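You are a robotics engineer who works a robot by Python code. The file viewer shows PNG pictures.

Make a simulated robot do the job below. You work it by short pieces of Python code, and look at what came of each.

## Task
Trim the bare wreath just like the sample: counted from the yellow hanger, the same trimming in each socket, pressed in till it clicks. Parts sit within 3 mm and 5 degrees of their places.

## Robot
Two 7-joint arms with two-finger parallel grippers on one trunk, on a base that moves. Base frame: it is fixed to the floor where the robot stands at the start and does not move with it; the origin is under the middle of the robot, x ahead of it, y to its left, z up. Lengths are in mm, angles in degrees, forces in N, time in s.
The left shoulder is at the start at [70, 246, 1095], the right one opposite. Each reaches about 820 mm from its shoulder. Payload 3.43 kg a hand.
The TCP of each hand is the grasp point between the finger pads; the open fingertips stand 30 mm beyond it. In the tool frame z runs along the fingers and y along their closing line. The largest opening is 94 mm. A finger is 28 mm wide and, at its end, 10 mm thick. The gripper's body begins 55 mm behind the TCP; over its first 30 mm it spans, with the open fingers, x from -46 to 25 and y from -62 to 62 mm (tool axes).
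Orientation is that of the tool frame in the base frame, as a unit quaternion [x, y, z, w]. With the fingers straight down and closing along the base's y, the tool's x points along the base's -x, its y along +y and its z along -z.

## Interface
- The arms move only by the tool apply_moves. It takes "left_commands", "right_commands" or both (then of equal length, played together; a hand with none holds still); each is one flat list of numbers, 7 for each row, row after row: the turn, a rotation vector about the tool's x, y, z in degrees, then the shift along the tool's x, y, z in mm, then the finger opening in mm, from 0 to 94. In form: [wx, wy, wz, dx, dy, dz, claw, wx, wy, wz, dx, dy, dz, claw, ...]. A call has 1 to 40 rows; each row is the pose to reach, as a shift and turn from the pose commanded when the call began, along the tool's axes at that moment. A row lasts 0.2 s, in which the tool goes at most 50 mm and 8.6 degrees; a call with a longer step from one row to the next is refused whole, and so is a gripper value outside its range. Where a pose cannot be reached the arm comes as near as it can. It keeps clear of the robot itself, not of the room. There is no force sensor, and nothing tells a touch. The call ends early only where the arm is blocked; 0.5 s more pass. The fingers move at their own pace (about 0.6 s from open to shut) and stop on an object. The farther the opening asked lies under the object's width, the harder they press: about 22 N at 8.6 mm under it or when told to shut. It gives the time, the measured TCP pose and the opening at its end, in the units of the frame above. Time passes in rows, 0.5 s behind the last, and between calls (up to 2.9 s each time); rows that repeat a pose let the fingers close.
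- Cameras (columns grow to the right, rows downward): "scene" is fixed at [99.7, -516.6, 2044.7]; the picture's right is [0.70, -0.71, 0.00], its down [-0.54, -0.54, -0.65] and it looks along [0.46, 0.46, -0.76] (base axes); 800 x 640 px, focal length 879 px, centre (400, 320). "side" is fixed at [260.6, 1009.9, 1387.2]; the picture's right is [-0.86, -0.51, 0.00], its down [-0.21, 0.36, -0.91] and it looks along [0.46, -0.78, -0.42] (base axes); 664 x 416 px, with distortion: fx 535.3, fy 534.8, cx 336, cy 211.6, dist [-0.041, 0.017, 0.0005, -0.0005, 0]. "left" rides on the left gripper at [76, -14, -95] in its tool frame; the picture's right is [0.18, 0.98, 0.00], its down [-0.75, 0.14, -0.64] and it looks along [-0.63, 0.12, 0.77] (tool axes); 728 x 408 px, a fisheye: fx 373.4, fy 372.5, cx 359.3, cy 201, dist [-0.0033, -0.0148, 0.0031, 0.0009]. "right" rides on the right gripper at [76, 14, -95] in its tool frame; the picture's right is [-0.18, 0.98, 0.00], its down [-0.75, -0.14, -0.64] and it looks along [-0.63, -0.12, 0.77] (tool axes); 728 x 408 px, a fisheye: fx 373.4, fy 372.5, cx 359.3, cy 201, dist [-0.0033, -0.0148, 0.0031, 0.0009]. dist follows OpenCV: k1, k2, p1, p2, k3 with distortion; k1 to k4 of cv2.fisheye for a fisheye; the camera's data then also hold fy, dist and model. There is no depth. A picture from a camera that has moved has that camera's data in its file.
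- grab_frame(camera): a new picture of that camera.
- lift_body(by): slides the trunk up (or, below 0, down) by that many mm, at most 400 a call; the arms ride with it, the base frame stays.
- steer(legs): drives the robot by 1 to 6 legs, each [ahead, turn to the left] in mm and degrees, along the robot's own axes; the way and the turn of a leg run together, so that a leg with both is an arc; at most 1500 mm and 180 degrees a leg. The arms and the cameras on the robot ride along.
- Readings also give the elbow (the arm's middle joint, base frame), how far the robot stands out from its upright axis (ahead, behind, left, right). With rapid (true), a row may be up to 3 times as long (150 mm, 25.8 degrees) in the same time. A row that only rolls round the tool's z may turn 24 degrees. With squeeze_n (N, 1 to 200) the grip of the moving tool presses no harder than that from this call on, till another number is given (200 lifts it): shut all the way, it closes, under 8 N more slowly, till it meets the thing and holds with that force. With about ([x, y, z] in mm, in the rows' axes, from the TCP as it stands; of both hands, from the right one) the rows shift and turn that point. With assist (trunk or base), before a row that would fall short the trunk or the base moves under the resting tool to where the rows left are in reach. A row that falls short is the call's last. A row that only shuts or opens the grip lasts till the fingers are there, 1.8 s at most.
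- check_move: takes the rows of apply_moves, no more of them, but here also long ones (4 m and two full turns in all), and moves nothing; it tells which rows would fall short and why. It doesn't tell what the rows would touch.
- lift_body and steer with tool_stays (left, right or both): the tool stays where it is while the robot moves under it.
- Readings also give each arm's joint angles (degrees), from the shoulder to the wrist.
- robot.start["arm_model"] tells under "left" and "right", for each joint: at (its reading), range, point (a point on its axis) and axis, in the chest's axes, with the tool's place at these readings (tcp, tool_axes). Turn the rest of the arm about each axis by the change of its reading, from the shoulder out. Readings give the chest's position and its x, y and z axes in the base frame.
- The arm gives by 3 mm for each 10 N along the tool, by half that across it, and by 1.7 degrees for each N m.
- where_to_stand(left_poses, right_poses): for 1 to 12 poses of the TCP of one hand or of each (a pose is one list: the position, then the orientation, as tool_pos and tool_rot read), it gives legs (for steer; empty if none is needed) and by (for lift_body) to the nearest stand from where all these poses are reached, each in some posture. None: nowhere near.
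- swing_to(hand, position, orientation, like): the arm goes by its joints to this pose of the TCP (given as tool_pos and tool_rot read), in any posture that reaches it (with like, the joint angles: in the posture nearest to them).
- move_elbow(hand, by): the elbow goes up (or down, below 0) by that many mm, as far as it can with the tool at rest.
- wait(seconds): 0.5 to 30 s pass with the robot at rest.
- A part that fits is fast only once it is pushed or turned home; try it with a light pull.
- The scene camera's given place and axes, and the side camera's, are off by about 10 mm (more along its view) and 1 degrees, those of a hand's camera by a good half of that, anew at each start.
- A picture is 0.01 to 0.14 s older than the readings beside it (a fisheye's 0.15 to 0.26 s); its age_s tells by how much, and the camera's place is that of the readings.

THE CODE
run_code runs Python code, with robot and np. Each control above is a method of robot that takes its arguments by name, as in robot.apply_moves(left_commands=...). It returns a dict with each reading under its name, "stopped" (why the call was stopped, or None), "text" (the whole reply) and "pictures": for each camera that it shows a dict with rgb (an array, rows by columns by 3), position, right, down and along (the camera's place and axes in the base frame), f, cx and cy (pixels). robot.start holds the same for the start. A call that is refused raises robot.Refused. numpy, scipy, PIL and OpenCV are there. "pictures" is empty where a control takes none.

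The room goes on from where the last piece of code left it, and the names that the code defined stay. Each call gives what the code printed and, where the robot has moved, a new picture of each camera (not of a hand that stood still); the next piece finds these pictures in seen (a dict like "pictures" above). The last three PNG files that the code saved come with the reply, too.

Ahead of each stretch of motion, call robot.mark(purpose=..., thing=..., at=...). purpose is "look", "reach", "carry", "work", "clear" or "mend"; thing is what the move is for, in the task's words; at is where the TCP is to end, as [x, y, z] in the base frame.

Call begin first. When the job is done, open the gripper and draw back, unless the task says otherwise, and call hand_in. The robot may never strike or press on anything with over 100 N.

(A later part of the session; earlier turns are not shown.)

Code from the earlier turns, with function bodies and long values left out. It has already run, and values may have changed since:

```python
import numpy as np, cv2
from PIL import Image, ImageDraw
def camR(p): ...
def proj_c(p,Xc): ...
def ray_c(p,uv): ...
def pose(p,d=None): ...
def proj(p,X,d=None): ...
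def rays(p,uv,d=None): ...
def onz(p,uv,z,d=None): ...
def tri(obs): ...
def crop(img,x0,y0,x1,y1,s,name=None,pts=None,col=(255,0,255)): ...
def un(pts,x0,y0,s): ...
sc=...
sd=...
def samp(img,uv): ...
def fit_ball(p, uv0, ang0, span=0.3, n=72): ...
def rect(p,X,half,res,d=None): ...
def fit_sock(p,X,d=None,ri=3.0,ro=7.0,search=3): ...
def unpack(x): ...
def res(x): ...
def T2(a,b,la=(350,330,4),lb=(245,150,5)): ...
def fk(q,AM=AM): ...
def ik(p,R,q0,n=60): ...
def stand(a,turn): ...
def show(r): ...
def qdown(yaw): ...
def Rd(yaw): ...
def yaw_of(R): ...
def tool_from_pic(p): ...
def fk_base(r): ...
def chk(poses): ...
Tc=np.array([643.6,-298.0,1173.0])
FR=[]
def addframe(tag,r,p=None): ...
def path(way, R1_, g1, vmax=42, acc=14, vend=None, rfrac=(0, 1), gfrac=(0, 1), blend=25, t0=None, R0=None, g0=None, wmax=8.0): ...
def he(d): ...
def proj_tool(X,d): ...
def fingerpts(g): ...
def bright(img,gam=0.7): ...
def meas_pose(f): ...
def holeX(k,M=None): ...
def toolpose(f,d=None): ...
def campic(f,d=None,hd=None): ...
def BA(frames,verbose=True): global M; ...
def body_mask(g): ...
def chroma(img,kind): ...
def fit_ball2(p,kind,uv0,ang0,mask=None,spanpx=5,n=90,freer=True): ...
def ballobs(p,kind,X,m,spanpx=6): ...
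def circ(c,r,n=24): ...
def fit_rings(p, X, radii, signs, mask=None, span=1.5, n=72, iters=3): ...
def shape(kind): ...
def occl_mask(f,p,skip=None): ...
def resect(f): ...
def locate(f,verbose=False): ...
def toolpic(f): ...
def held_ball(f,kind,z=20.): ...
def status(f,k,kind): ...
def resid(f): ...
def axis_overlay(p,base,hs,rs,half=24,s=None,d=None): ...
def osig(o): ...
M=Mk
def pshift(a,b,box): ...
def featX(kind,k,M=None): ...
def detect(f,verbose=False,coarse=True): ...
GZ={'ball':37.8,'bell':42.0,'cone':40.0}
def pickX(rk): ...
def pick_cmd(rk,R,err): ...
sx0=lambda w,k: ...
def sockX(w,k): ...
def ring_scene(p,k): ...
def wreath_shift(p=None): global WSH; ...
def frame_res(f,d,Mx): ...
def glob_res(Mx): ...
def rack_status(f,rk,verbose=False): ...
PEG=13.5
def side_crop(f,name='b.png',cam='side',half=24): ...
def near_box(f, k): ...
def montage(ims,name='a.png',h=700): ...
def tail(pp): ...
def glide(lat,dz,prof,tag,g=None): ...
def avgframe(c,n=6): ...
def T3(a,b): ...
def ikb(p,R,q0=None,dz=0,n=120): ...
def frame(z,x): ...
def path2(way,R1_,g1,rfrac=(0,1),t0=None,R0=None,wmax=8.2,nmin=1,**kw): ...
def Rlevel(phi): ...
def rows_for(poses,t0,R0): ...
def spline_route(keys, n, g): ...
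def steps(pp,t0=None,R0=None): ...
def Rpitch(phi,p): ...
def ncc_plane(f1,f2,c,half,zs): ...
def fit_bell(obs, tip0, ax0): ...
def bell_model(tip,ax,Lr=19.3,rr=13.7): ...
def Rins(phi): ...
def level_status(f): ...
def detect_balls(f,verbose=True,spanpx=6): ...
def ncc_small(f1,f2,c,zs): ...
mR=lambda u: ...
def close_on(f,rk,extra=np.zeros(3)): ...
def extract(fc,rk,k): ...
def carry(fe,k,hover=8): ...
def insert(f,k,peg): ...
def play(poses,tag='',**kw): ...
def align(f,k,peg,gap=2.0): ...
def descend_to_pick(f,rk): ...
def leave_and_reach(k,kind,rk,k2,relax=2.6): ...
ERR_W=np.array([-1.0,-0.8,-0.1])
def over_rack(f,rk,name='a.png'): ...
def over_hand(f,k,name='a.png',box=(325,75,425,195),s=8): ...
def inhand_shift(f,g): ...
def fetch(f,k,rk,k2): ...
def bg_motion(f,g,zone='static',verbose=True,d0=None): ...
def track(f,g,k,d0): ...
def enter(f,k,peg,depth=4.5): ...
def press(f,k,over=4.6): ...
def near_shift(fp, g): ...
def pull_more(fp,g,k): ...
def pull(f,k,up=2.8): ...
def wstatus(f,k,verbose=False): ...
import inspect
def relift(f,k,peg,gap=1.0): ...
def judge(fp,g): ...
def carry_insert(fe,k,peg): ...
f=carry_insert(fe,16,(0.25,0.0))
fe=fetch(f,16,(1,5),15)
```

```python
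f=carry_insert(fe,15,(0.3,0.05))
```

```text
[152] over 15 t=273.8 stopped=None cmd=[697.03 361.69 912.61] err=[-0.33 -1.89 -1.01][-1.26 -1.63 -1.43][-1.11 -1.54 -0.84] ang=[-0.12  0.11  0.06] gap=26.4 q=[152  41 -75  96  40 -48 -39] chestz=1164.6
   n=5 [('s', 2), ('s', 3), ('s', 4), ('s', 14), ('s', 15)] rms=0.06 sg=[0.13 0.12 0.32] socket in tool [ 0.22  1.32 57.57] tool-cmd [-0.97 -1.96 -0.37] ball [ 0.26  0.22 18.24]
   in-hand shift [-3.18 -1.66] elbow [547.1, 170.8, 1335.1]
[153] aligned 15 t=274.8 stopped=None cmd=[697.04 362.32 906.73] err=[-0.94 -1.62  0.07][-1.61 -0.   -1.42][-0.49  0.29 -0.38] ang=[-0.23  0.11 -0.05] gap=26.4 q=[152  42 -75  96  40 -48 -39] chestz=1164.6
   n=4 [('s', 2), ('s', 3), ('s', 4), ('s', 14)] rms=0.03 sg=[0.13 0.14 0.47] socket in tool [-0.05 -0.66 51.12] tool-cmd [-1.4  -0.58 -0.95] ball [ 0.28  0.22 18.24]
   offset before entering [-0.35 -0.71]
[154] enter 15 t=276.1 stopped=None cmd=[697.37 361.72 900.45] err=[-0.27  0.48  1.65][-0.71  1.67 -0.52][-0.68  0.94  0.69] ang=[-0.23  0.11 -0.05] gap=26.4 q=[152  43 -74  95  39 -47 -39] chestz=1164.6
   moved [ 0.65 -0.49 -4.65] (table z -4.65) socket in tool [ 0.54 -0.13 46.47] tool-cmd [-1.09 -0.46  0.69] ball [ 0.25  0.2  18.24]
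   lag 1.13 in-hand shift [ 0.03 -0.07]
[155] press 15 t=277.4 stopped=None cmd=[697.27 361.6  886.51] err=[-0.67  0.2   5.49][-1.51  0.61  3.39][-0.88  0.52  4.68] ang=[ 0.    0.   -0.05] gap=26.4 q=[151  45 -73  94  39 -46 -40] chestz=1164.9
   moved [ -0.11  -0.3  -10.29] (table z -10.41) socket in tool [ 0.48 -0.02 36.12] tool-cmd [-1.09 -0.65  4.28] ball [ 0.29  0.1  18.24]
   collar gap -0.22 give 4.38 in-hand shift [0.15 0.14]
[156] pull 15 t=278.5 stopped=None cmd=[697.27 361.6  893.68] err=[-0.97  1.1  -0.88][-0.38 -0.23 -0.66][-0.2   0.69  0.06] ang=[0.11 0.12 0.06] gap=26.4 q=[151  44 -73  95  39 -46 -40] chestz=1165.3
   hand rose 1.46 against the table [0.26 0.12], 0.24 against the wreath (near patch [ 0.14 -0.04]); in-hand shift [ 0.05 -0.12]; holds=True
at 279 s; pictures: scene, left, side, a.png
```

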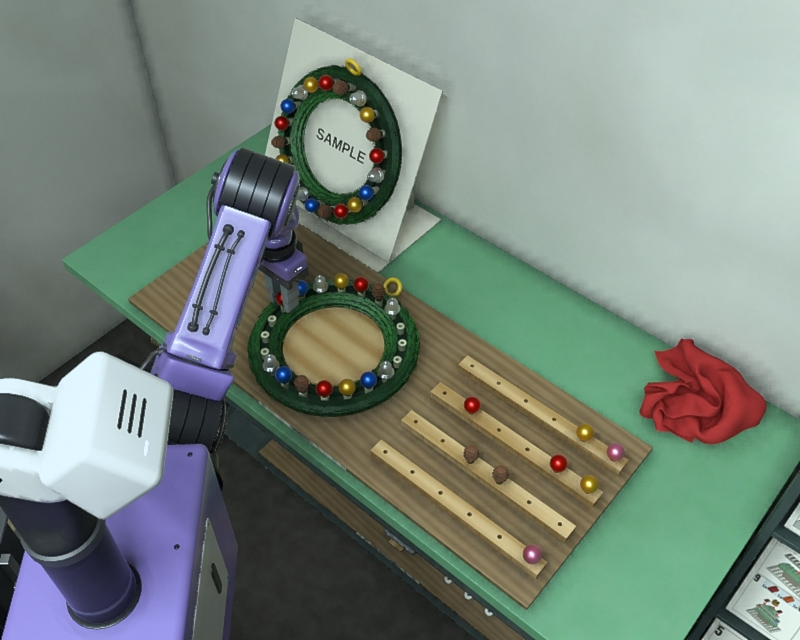

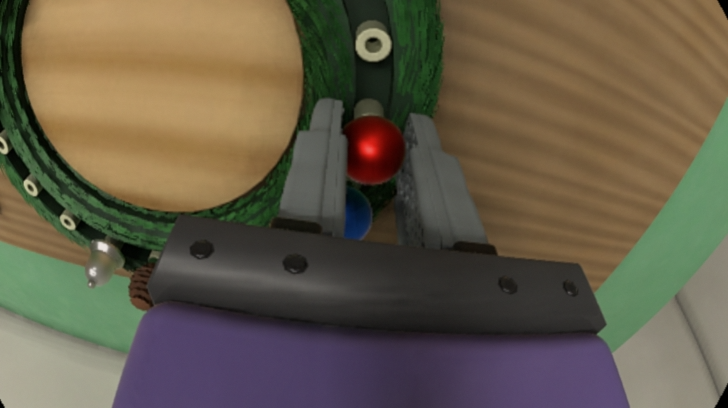

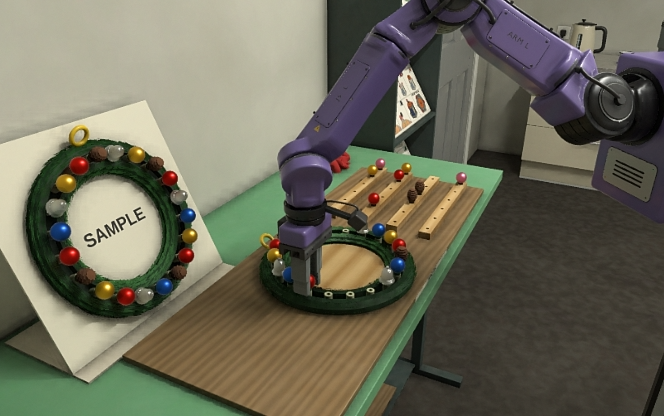

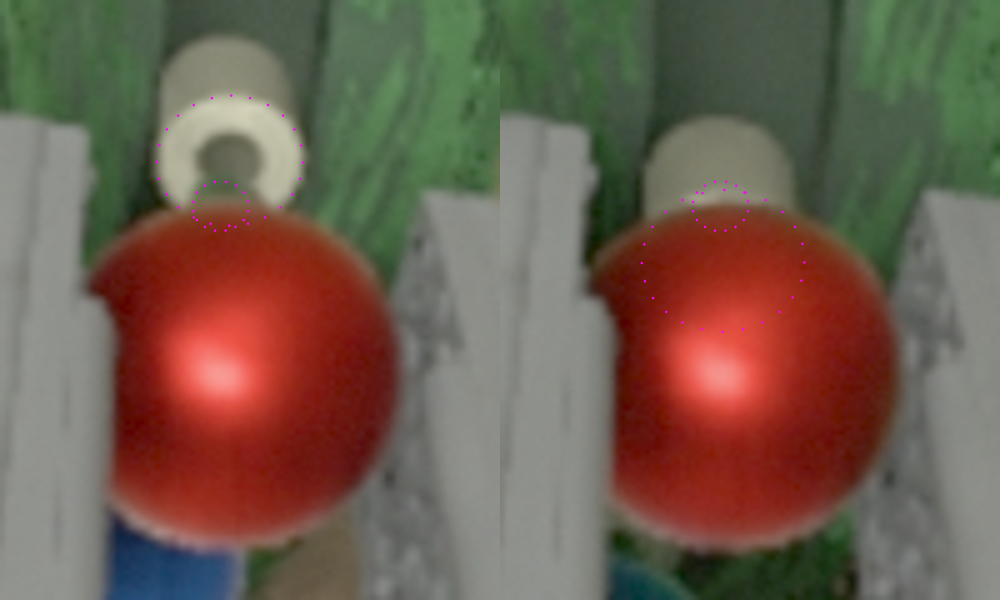

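```python
fe=fetch(f,15,(1,3),14)
```

```text
[157] open t=279.3 stopped=None cmd=[697.27 361.6  890.93] err=[ 0.33 -0.5  -0.03][-1.45 -0.05 -1.37][-0.08  0.27  0.28] ang=[0.11 0.12 0.06] gap=42.3 q=[151  44 -73  95  39 -45 -40] chestz=1165.4
[158] over rack (1, 3) t=283.6 stopped=None cmd=[ 697.2  -142.58  900.21] err=[-1.2  -0.82 -0.01][-1.49 -2.71 -0.75][-1.23 -1.21 -0.98] ang=[ 0.04 -0.22 -0.05] gap=42.3 q=[132 -10 -21 102  48 -45  39] chestz=1163.9
   wreath shift: too few sockets seen
   n=8 rms=0.07 sg=[0.11 0.09 0.1 ] base in tool [-0.49  1.11 53.02] tool-cmd [-1.18 -1.47 -0.68] tilt [ 0.04 -0.22 -0.17]
[159] at (1, 3) t=284.9 stopped=None cmd=[ 697.22 -141.9   884.5 ] err=[-1.12 -0.1   0.1 ][-1.71 -0.75 -1.69][-1.35 -0.72 -0.85] ang=[ 0.04 -0.22  0.06] gap=42.3 q=[130  -9 -21 102  48 -43  38] chestz=1163.9
   n=8 rms=0.07 sg=[0.09 0.08 0.1 ] base in tool [-0.24  1.03 37.86] tool-cmd [-0.97 -1.95 -0.13] tilt [-0.02 -0.26 -0.15]
[160] closed (1, 3) t=286.3 stopped=None cmd=[ 696.94 -141.19  884.21] err=[-0.44 -0.61 -0.11][-0.92 -1.23 -1.89][-0.94 -1.65 -0.98] ang=[ 0.04 -0.22  0.06] gap=22.5 q=[130  -9 -21 102  48 -43  38] chestz=1163.9
   n=8 rms=0.06 sg=[0.09 0.08 0.09] base in tool [ 0.24  0.1  36.67] tool-cmd [-0.57 -1.62 -1.03] tilt [-0.   -0.24 -0.13]
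[161] out of (1, 3) t=287.8 stopped=None cmd=[ 696.94 -141.19  908.21] err=[-0.64 -0.01  0.49][-1.08 -1.84  0.6 ][-0.51 -1.32 -0.16] ang=[ 0.04 -0.22  0.06] gap=22.5 q=[133 -10 -21 103  48 -46  40] chestz=1163.9
   in-hand shift [-0.18  0.2 ]
   base in hand [ 0.24  0.08 36.67]
at 288 s; pictures: scene, left, side, a.png
```

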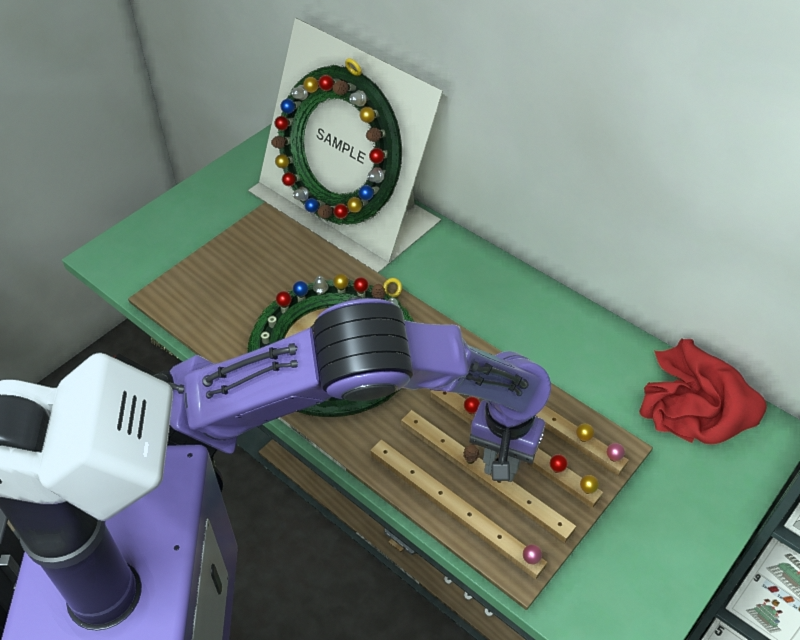

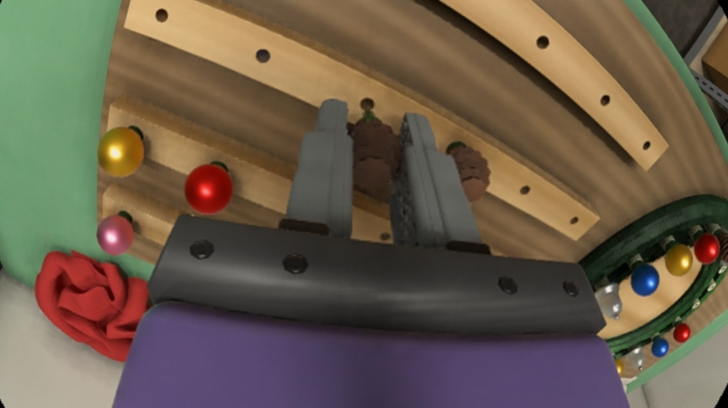

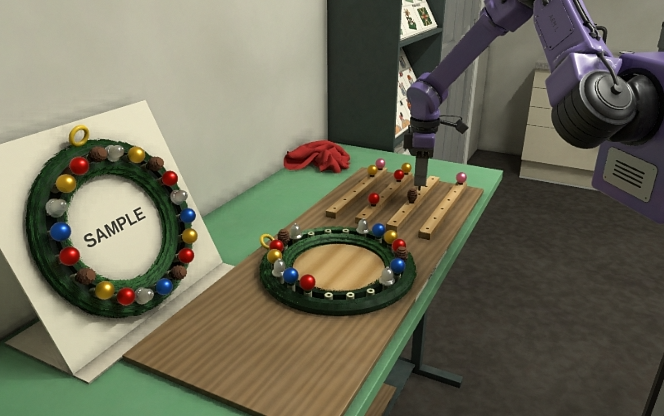

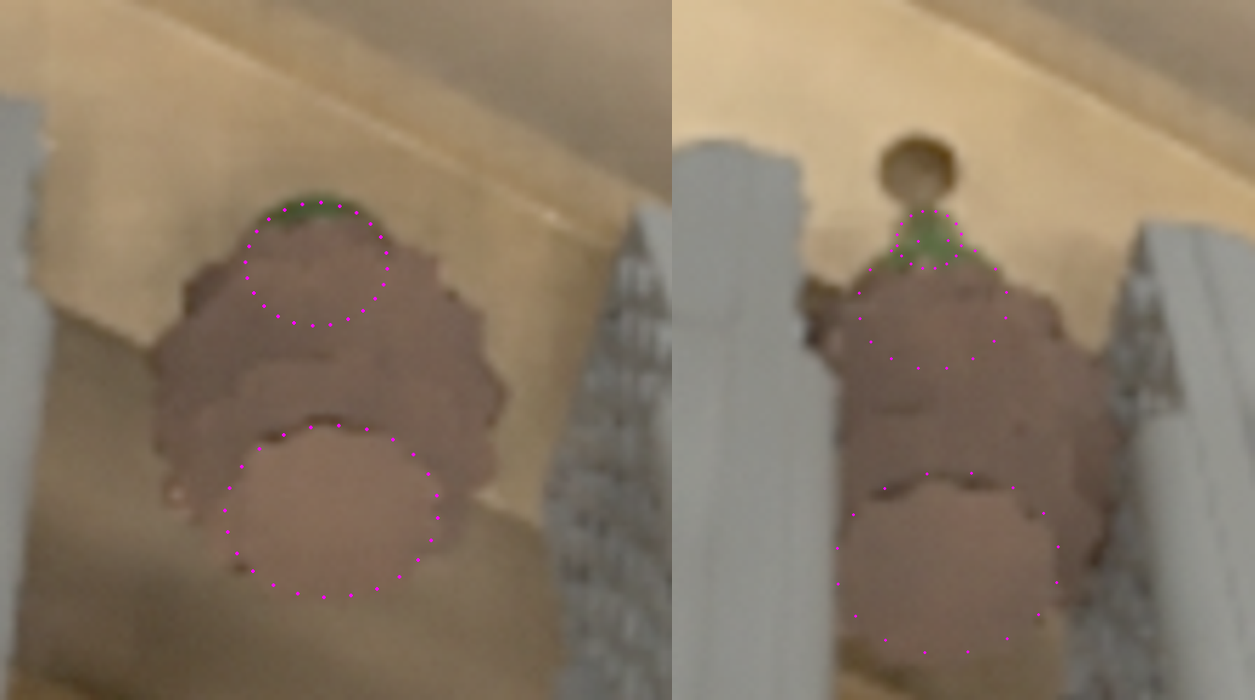

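```python
f=carry_insert(fe,14,(0.2,-0.05))
```

```text
[162] over 14 t=292.0 stopped=None cmd=[660.43 353.07 912.94] err=[ 0.17 -0.37 -0.34][ 0.14 -0.43 -1.63][-0.06 -0.14 -0.58] ang=[ 0.02 -0.11 -0.16] gap=22.5 q=[156  38 -78 105  40 -43 -27] chestz=1163.8
   n=5 [('s', 2), ('s', 3), ('s', 4), ('s', 13), ('s', 14)] rms=0.07 sg=[0.12 0.15 0.34] socket in tool [ 0.67  0.56 58.17] tool-cmd [-0.38 -1.17 -0.1 ]
   in-hand shift [-0.75 -4.24] elbow [539.6, 167.1, 1353.2]
STOP: check the grip
at 292 s; pictures: scene, left, side, a.png
```

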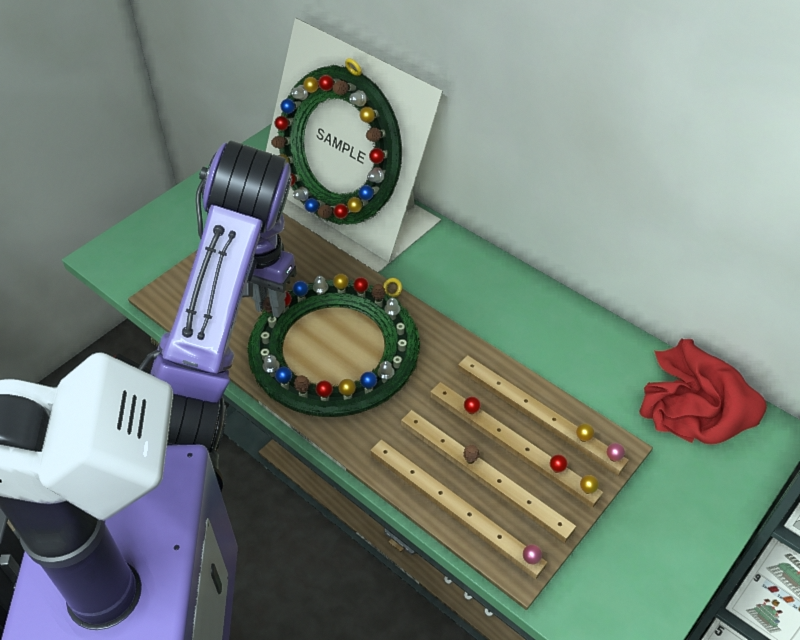

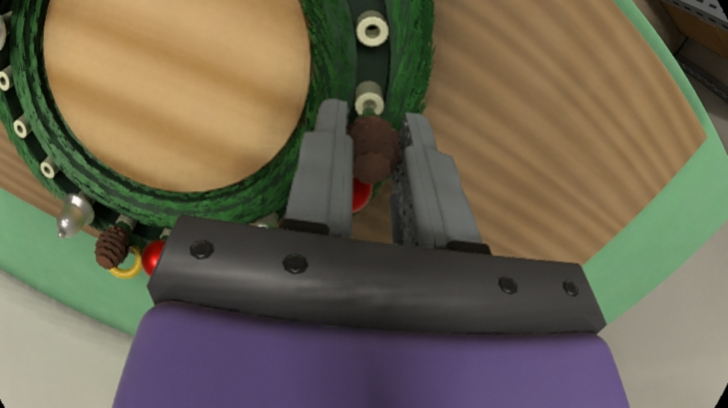

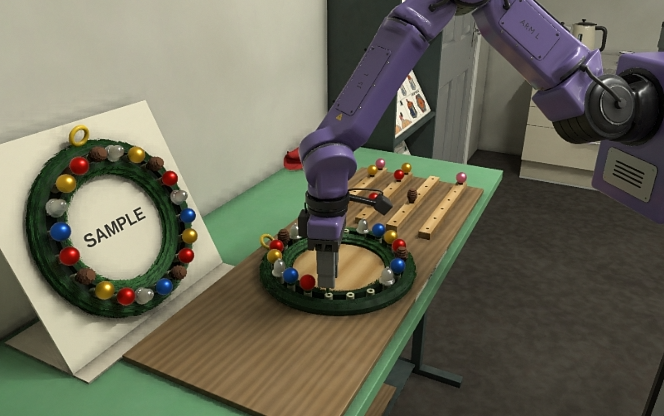

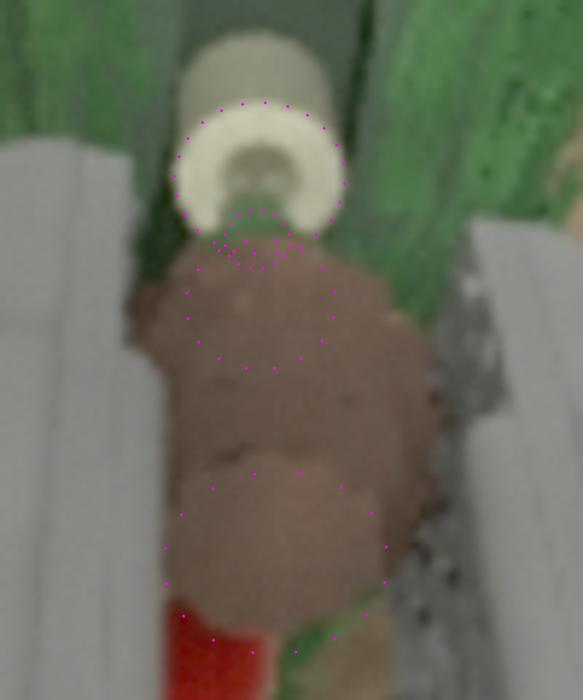

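```python
p2=robot.grab_frame(camera='left'); print(p2.keys() if 0 else '', p2['text'][:80])
im2=p2['pictures']['left']['rgb']
A=fe['p']['rgb']; B=f['p']['rgb']
print('since hover',pshift(B,im2,(355,120,392,180)))
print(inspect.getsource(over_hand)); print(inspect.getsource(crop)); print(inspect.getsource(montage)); print(GZ)
def cr(im,box,s=10,g=1.6):
    x0,y0,x1,y1=box; c=cv2.resize(im[y0:y1,x0:x1],None,fx=s,fy=s,interpolation=cv2.INTER_CUBIC)
    return (255*(c/255.)**(1/g)).astype(np.uint8)
box=(340,95,410,195)
from PIL import Image
Image.fromarray(np.hstack([cr(FR[160]['p']['rgb'],box,7),cr(A,box,7),cr(im2,box,7)])).save('b.png')
sd=avgframe('side'); sd=sd['rgb'] if isinstance(sd,dict) else sd
Image.fromarray(cr(np.asarray(sd).astype(np.uint8),(300,255,355,310),14,1.3)).save('c.png')
```

```text
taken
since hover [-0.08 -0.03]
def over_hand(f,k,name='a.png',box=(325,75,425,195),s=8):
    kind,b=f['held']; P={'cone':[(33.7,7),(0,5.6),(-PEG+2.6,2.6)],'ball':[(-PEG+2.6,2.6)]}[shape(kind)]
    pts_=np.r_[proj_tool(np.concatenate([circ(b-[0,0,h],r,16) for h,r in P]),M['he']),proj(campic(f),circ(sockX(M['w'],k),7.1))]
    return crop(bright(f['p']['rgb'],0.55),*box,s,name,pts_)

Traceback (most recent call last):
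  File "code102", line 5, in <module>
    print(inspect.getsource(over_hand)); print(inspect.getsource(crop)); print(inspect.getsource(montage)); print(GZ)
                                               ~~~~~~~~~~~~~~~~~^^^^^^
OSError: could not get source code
at 292 s; pictures: none, as the robot has not moved
```

```python
def cr(im,box,s=10,g=1.6):
    x0,y0,x1,y1=box; c=cv2.resize(np.ascontiguousarray(im[y0:y1,x0:x1]),None,fx=s,fy=s,interpolation=cv2.INTER_CUBIC)
    return (255*(np.clip(c,0,255)/255.)**(1/g)).astype(np.uint8)
box=(340,95,410,195)
from PIL import Image
avg=np.mean([robot.grab_frame(camera='left')['pictures']['left']['rgb'].astype(float) for _ in range(6)],0)
Image.fromarray(np.hstack([cr(FR[160]['p']['rgb'],box,7),cr(A,box,7),cr(avg,box,7)])).save('b.png')
sd=np.mean([robot.grab_frame(camera='side')['pictures']['side']['rgb'].astype(float) for _ in range(10)],0)
Image.fromarray(cr(sd,(300,255,355,310),14,1.3)).save('c.png')
print(GZ)
```

```text
{'ball': 36.5, 'bell': 30.8, 'cone': 37.5}
at 292 s; pictures: b.png, c.png
```

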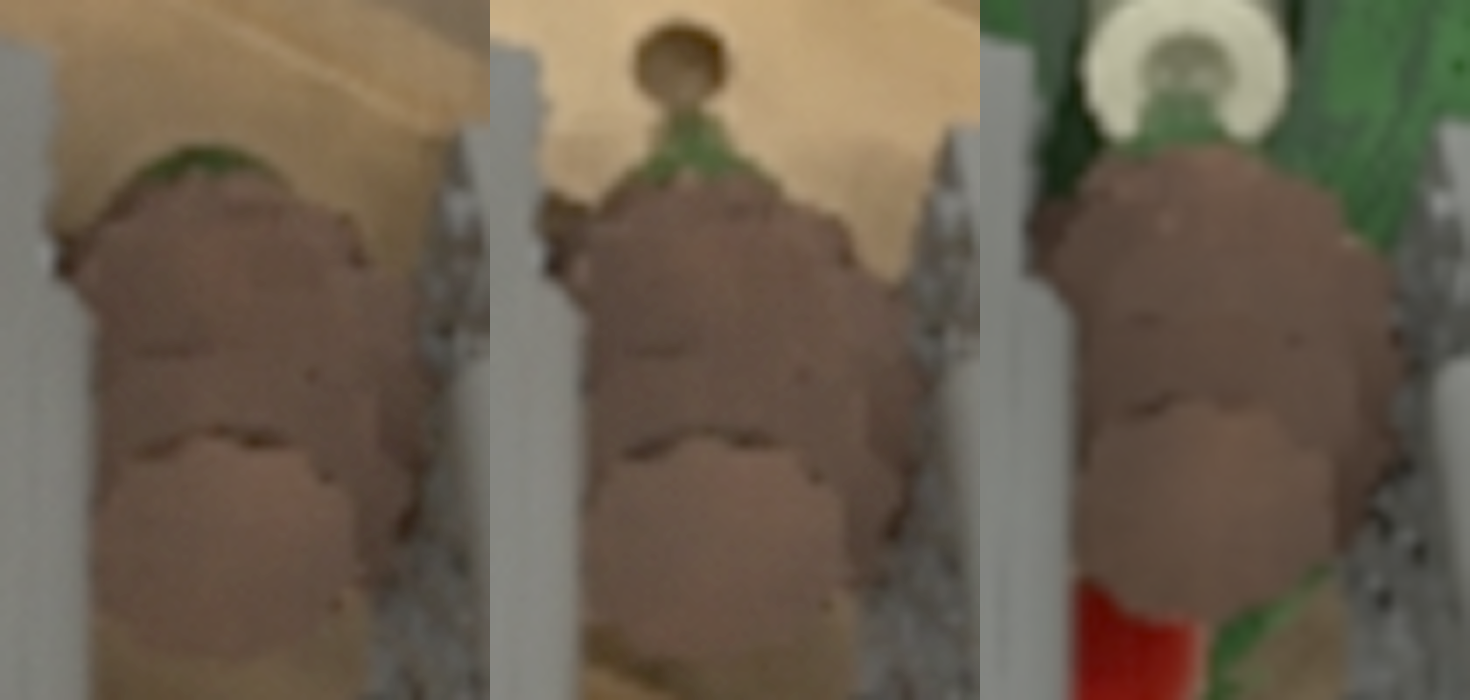

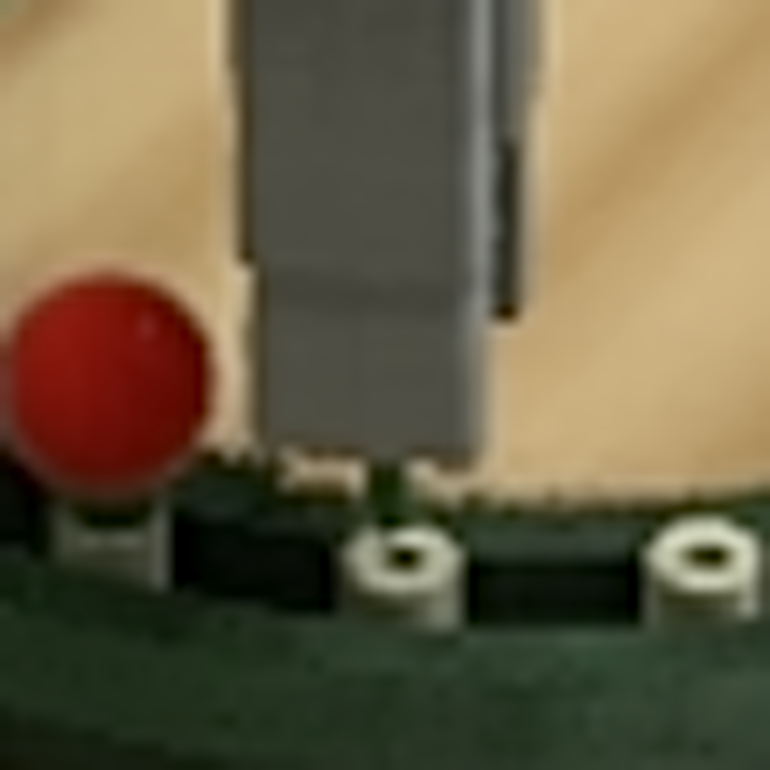

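```python
print(FR[152].keys(), FR[152]['r']['pictures'].keys())
def sideov(fr,k,img=None,s=16,half=20,zs=(0,)):
    im=fr['r']['pictures']['side']['rgb'] if img is None else img
    t,R=toolpose(fr); b=fr['held'][1]; S=sockX(M['w'],k)
    pts=[S,t+R@(b+[0,0,PEG]),t+R@b]
    uv=proj(M['side'],np.array(pts)); c=np.round(uv[0]).astype(int); box=(c[0]-half//2-2,c[1]-half,c[0]+half//2+2,c[1]+8)
    o=cr(im,box,s,1.5).copy()
    for q in uv: cv2.circle(o,tuple(np.round((q-box[:2]+0.5)*s-0.5).astype(int)),3,(255,0,255),-1)
    print(k,uv.round(2).tolist(),box); return o
Image.fromarray(np.hstack([sideov(FR[152],15),sideov(FR[153],15),sideov(FR[142],16),sideov(f,14,sd)])).save('b.png')
sc=np.mean([robot.grab_frame(camera='scene')['pictures']['scene']['rgb'].astype(float) for _ in range(10)],0)
Image.fromarray(cr(sc,(240,275,305,340),12,1.6)).save('c.png')
np.set_printoptions(linewidth=220)
print(sd[286:299,323:335].mean(2).round().astype(int))
```

```text
Traceback (most recent call last):
  File "code104", line 1, in <module>
    print(FR[152].keys(), FR[152]['r']['pictures'].keys())
                          ~~~~~~~~~~~~^^^^^^^^^^^^
KeyError: 'pictures'
at 292 s; pictures: none, as the robot has not moved
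```

```python
print(FR[152].keys(), list(FR[152]['r'].keys()))
def sideov(fr,k,im,s=24,half=20):
    t,R=toolpose(fr); b=fr['held'][1]; S=sockX(M['w'],k)
    pts=[S,t+R@(b+[0,0,PEG]),t+R@b,t+R@[14,21.5,30],t+R@[-14,21.5,30],t+R@[14,11.2,30],sockX(M['w'],k-1)]
    uv=proj(M['side'],np.array(pts)); c=np.round(uv[0]).astype(int); box=(c[0]-16,c[1]-half,c[0]+30,c[1]+8)
    o=cr(im,box,s,1.5).copy()
    for q in uv: cv2.circle(o,tuple(np.round((q-box[:2]+0.5)*s-0.5).astype(int)),3,(255,0,255),-1)
    print(k,uv.round(2).tolist(),box); return o
Image.fromarray(sideov(f,14,sd)).save('b.png')
sc=np.mean([robot.grab_frame(camera='scene')['pictures']['scene']['rgb'].astype(float) for _ in range(10)],0)
Image.fromarray(cr(sc,(240,275,305,340),12,1.6)).save('c.png')
np.set_printoptions(linewidth=220)
print(np.arange(321,336)); print(sd[285:299,321:336].mean(2).round().astype(int))
print(M['he'],M['off'],M['tip'])
```

```text
dict_keys(['tag', 'p', 'r', 'Tc', 'Rc', 'G', 'ob', 'held', 'where', 'wsh', 'loose', 'm', 'inrack', 'placed', 'd', 'sock', 'sg', 'ball']) ['stopped', 't', 'left_tool_pos', 'left_tool_rot', 'left_finger_gap', 'left_joint angles', 'left_elbow', 'right_tool_pos', 'right_tool_rot', 'right_finger_gap', 'right_joint angles', 'right_elbow', "left joints allow a turn about the tool's z of", 'trunk travel left (down, up)', 'robot x, y, heading', 'stands out', 'chest position', 'chest axes']
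Traceback (most recent call last):
  File "code105", line 9, in <module>
    Image.fromarray(sideov(f,14,sd)).save('b.png')
                    ~~~~~~^^^^^^^^^
  File "code105", line 5, in sideov
    uv=proj(M['side'],np.array(pts)); c=np.round(uv[0]).astype(int); box=(c[0]-16,c[1]-half,c[0]+30,c[1]+8)
IndexError: only integers, slices (`:`), ellipsis (`...`), numpy.newaxis (`None`) and integer or boolean arrays are valid indices
at 292 s; pictures: none, as the robot has not moved
```

```python
ps=robot.grab_frame(camera='side')['pictures']['side']
def sideov(fr,k,im,s=24,half=20):
    t,R=toolpose(fr); b=fr['held'][1]; S=sockX(M['w'],k)
    pts=[S,t+R@(b+[0,0,PEG]),t+R@b,t+R@[14,21.5,30],t+R@[-14,21.5,30],t+R@[14,11.2,30],sockX(M['w'],k-1)]
    uv=proj(ps,np.array(pts),M['side']); c=np.round(uv[0]).astype(int); box=(c[0]-16,c[1]-half,c[0]+30,c[1]+8)
    o=cr(im,box,s,1.5).copy()
    for q in uv: cv2.circle(o,tuple(int(v) for v in np.round((q-box[:2]+0.5)*s-0.5)),3,(255,0,255),-1)
    print(k,uv.round(2).tolist(),box); return o
Image.fromarray(sideov(f,14,sd)).save('b.png')
sc=np.mean([robot.grab_frame(camera='scene')['pictures']['scene']['rgb'].astype(float) for _ in range(10)],0)
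Image.fromarray(cr(sc,(240,275,305,340),12,1.6)).save('c.png')
np.set_printoptions(linewidth=220)
print(np.arange(321,336)); print(sd[285:299,321:336].mean(2).round().astype(int))
```

```text
14 [[328.16, 294.29], [327.94, 290.22], [327.92, 283.57], [334.03, 287.97], [317.36, 286.51], [334.96, 284.56], [350.02, 294.14]] (np.int64(312), np.int64(274), np.int64(358), np.int64(302))
[321 322 323 324 325 326 327 328 329 330 331 332 333 334 335]
[[ 51  52  53  53  52  53  53  53  53  53  52  54  74 105 147]
 [ 47  46  48  48  50  52  53  52  51  51  51  53  70 102 145]
 [ 72  43  53  43  46  46  51  48  46  46  42  45  58 110 146]
 [117 109 113 116 122  32  21  32 106 132  69  64  80 131 146]
 [ 58  60  57  74 114  23  10  21  75 109 126 125 124 127 130]
 [ 10  15  15  20  53  19  12  23  52  67  84 101  51  62  99]
 [ 10  21  17  18  28  25  12  22  33  26  24  40  22  33  41]
 [ 13  17  17  18  30  47  10  23  58  62  23  21  26  29  27]
 [  4   4  10  14  71 119  86 140 179 165 134  34  28  37  36]
 [  3   2   3  48 116 127  78  17  30 112 151 115  28  26  29]
 [  4   2   1  33  94 130  88  43  49 122 146 101   8   2   5]
 [  2   2   1  21  60 122 144 150 141 146 123  70   4   3   7]
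 [  3   2   1  18  24  39  56  73  69  73  85  66   4   3   6]
 [  2   2   2  20  22  21  22  27  41  65  90  70   4   3   4]]
at 292 s; pictures: b.png, c.png
```

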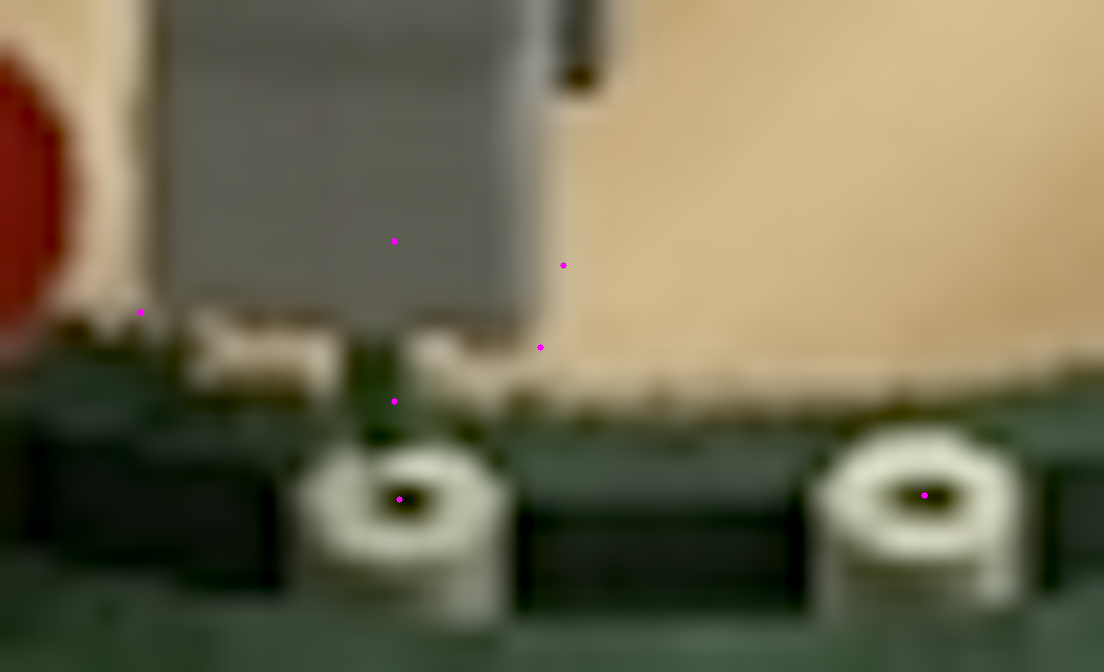

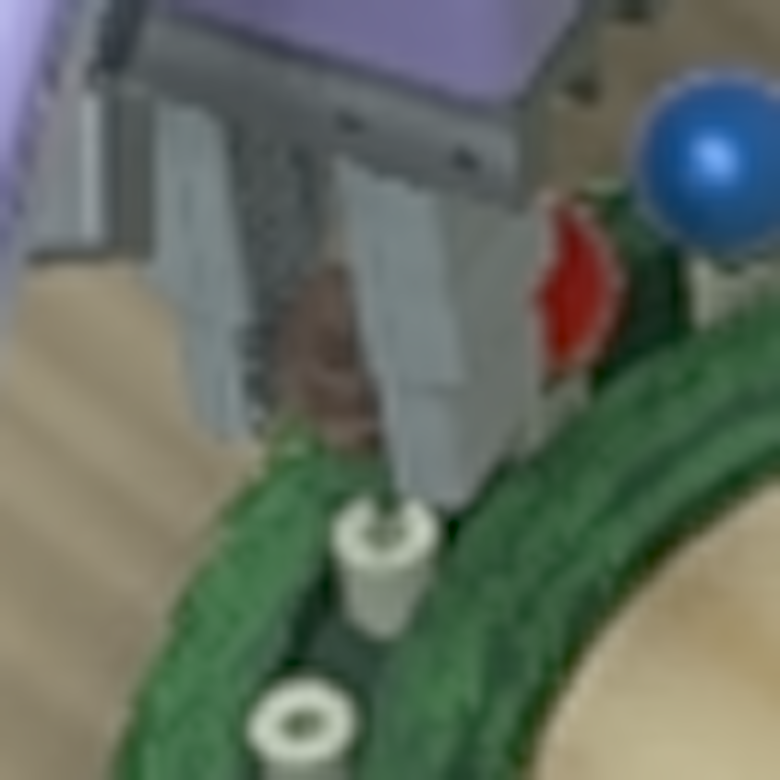

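```python
b_old=f['held'][1].copy()
f['held']=('cone',np.array([-1.5,-0.05,42.0]))
g=dict(f); g['p']=dict(f['p']); g['p']['rgb']=avg.astype(np.uint8)
montage([over_hand(fe,14,None),over_hand(g,14,None)],h=900)
pc=robot.grab_frame(camera='scene')['pictures']['scene']; t,R=toolpose(f); b=f['held'][1]
uv=proj(pc,np.array([sockX(M['w'],14),t+R@(b+[0,0,PEG-2.6]),t+R@(b-[0,0,33.7])]),M['scene']); o=cr(sc,(255,290,290,330),20,1.6).copy()
for q in uv: cv2.circle(o,tuple(int(v) for v in np.round((q-[255,290]+0.5)*20-0.5)),3,(255,0,255),-1)
Image.fromarray(o).save('b.png')
```

```text
at 292 s; pictures: a.png, b.png
```

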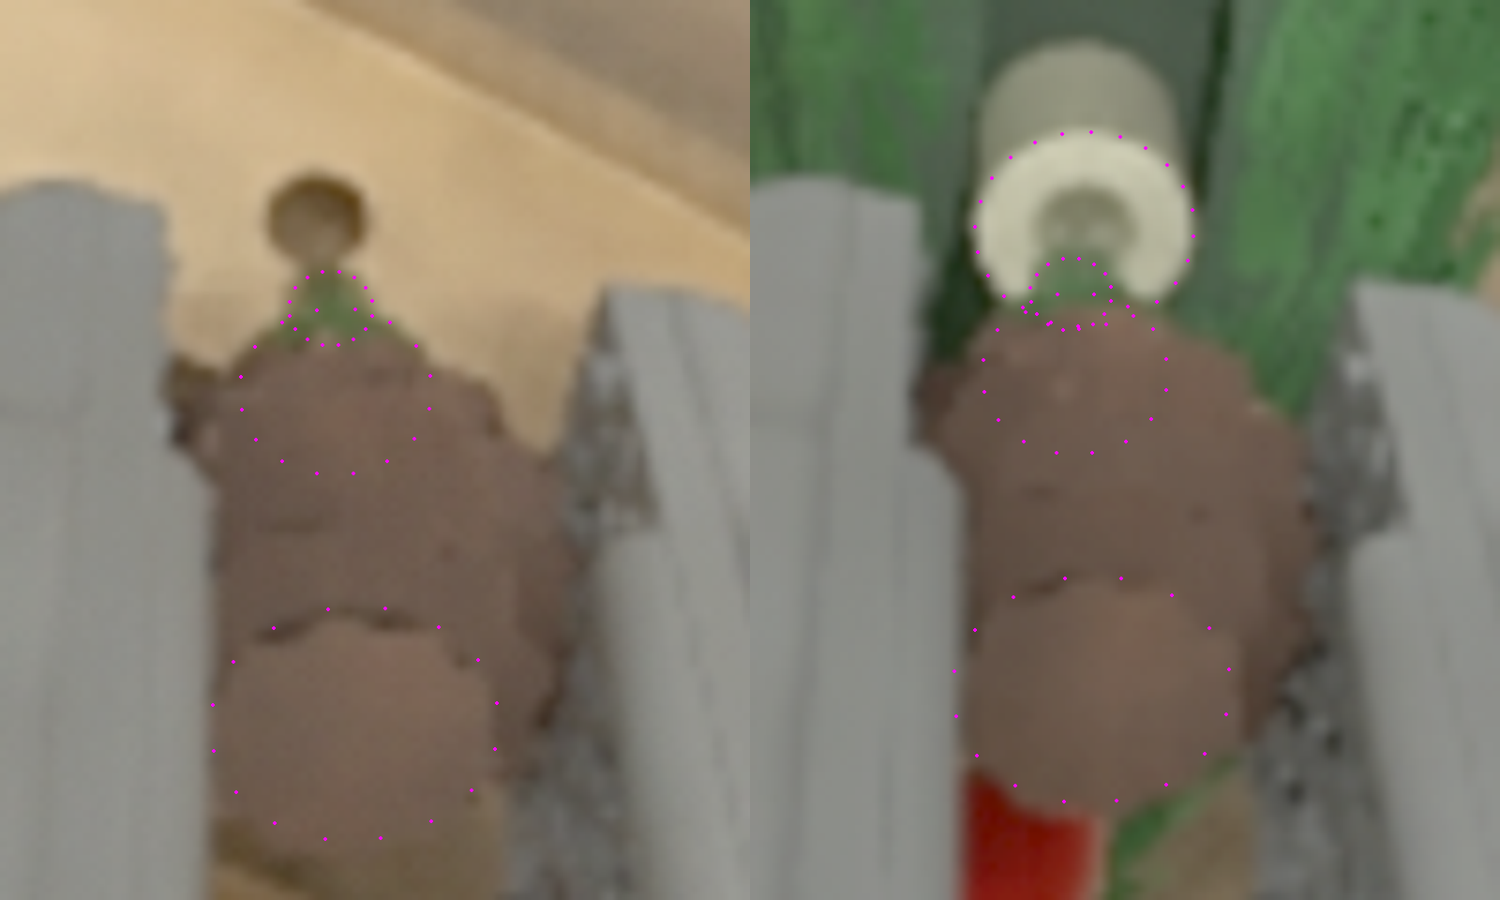

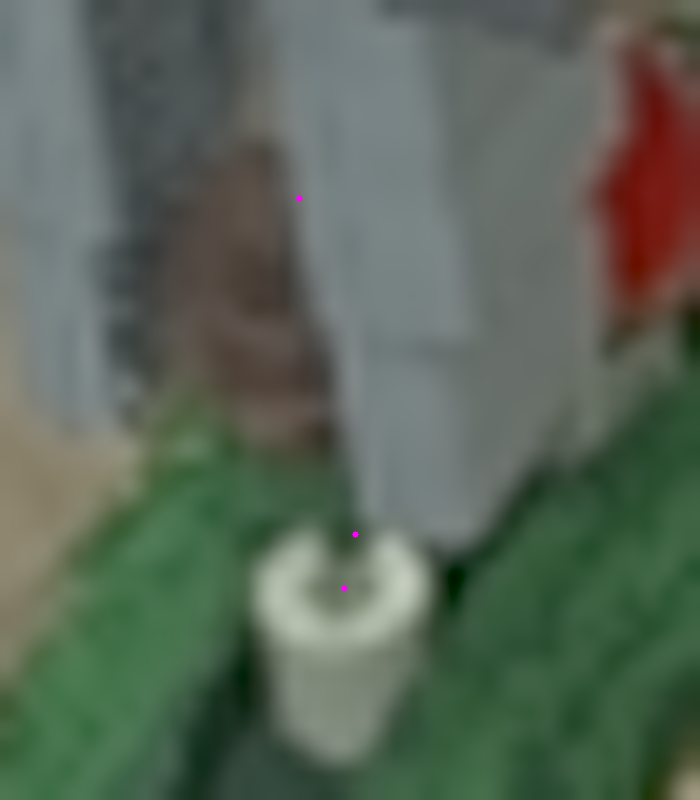

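```python
peg=np.array([-1.35,-0.05]); f0=f
f=align(f,14,peg,gap=1.6); sh=inhand_shift(f0,f); e=f['sock'][:2]-peg; print('slip',sh,'offset',e)
if np.abs(sh).max()<0.8 and np.linalg.norm(e)<1.3:
    f=enter(f,14,peg)
    if abs(f['lag'])<2 and np.abs(f['slip']).max()<1.2: f=press(f,14)
montage([over_hand(f,14,None)],h=700)
```

```text
[163] aligned 14 t=293.1 stopped=None cmd=[658.67 352.69 911.87] err=[ 0.03  0.01 -0.77][-1.24 -0.45 -1.69][ 0.54 -0.79 -0.72] ang=[ 0.02 -0.11 -0.16] gap=22.5 q=[156  38 -78 105  40 -43 -27] chestz=1163.8
   n=4 [('s', 2), ('s', 3), ('s', 4), ('s', 13)] rms=0.04 sg=[0.12 0.18 0.47] socket in tool [-1.43  0.51 56.06] tool-cmd [-0.67 -1.43 -1.14]
slip [-0.02 -0.04] offset [-0.08  0.56]
[164] enter 14 t=294.6 stopped=None cmd=[658.57 353.15 906.21] err=[-1.37 -0.45  0.19][-0.39 -1.29 -0.64][-0.47 -0.78 -0.19] ang=[ 0.02 -0.11 -0.16] gap=22.5 q=[156  39 -78 105  40 -42 -28] chestz=1163.8
   moved [ 0.48  0.52 -5.23] (table z -5.24) socket in tool [-0.73  0.18 50.83] tool-cmd [-0.08 -1.38 -0.71]
   lag -0.17 in-hand shift [ 0.05 -0.14]
[165] press 14 t=295.8 stopped=None cmd=[658.08 353.11 892.17] err=[-0.98 -0.51  3.83][-0.88  0.03  2.11][-0.7   0.3   3.58] ang=[ 0.02 -0.11 -0.05] gap=22.5 q=[155  40 -77 105  39 -40 -28] chestz=1164.6
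   moved [  0.23   0.23 -10.26] (table z -10.56) socket in tool [-0.43  0.05 40.42] tool-cmd [ 0.63 -1.11  2.92]
   collar gap -1.58 give 3.02 in-hand shift [0.06 0.01]
at 296 s; pictures: scene, left, side, a.png
```

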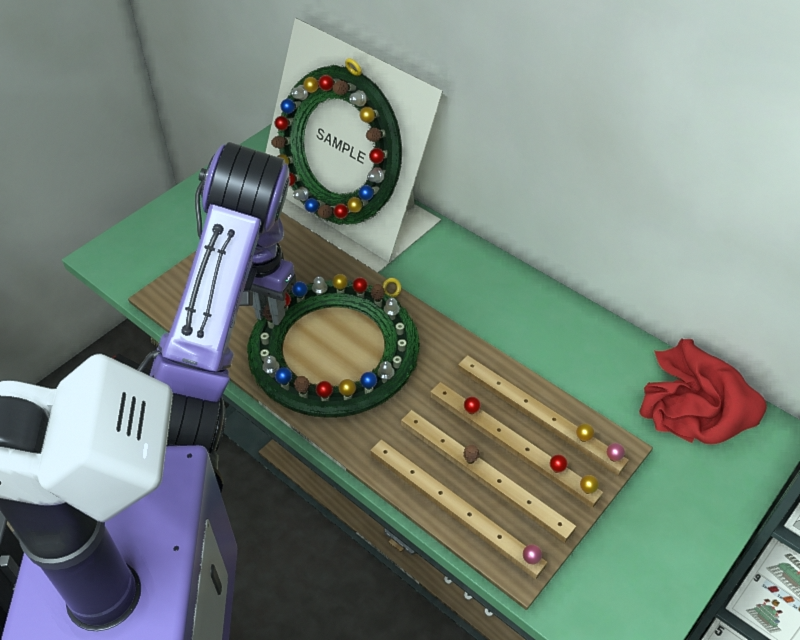

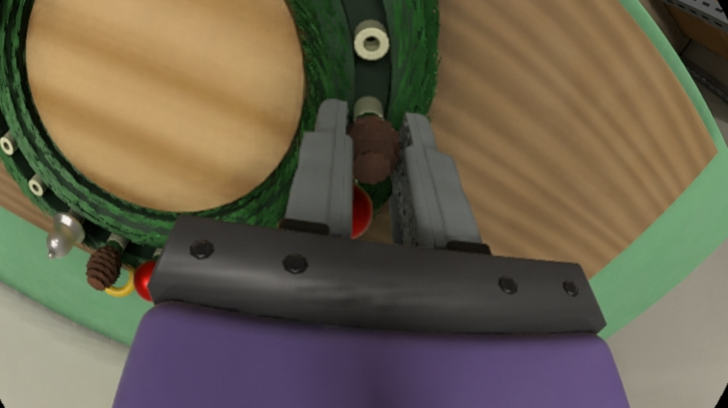

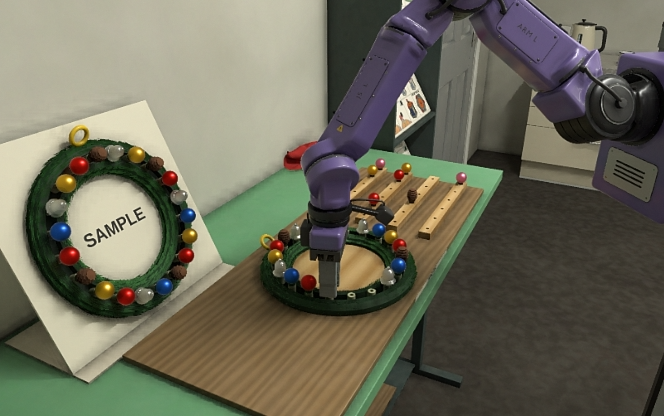

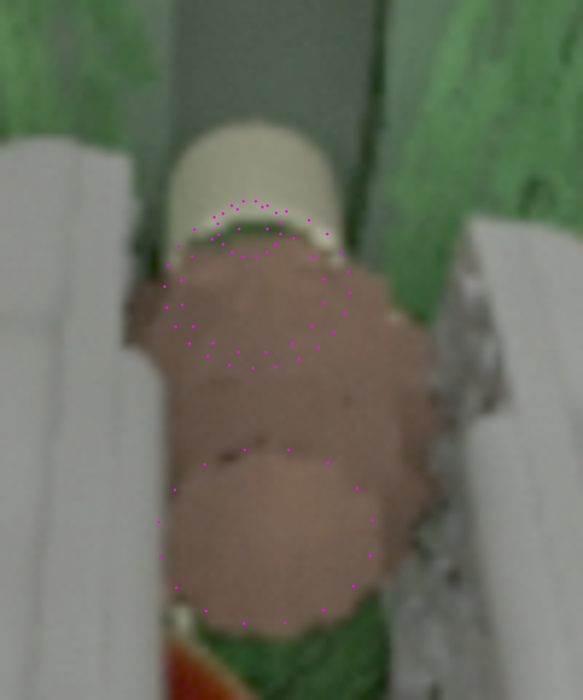

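```python
f['held']=('cone',np.array([-0.6,0.0,40.4]))
g=glide(np.zeros(3),-1.7,((0,0.7),(0,1),(0,1)),'press on 14'); g['held']=f['held']; track(f,g,14,np.zeros(3))
print('gap',g['sock'][2]-40.4,'give',toolpose(g)[0][2]-Tc[2]-ERR_W[2],'slip',inhand_shift(f,g))
f=pull(g,14); montage([over_hand(g,14,None),over_hand(f,14,None)],h=700)
```

```text
[166] press on 14 t=296.5 stopped=None cmd=[658.08 353.11 890.47] err=[-0.98 -0.51  5.53][-0.92  0.08  3.76][-0.36 -1.36  5.  ] ang=[ 0.02 -0.11 -0.16] gap=22.5 q=[155  41 -77 104  39 -40 -28] chestz=1164.3
   moved [0.06 0.01 0.03] (table z 0.02) socket in tool [-0.41  0.04 40.45] tool-cmd [ 0.69 -1.09  4.65]
gap 0.04813064604471862 give 4.7489929117248035 slip [0.01 0.04]
[167] pull 14 t=297.6 stopped=None cmd=[658.08 353.11 898.02] err=[-0.28  0.39  0.28][-0.72 -1.49 -1.09][ 0.5  -0.84 -0.48] ang=[ 0.18  0.27 -0.16] gap=22.5 q=[155  40 -77 105  39 -41 -28] chestz=1163.9
   hand rose 1.13 against the table [1.1  0.11], -0.05 against the wreath (near patch [ 0.27 -0.05]); in-hand shift [0.01 0.01]; holds=True
at 298 s; pictures: scene, side, a.png
```

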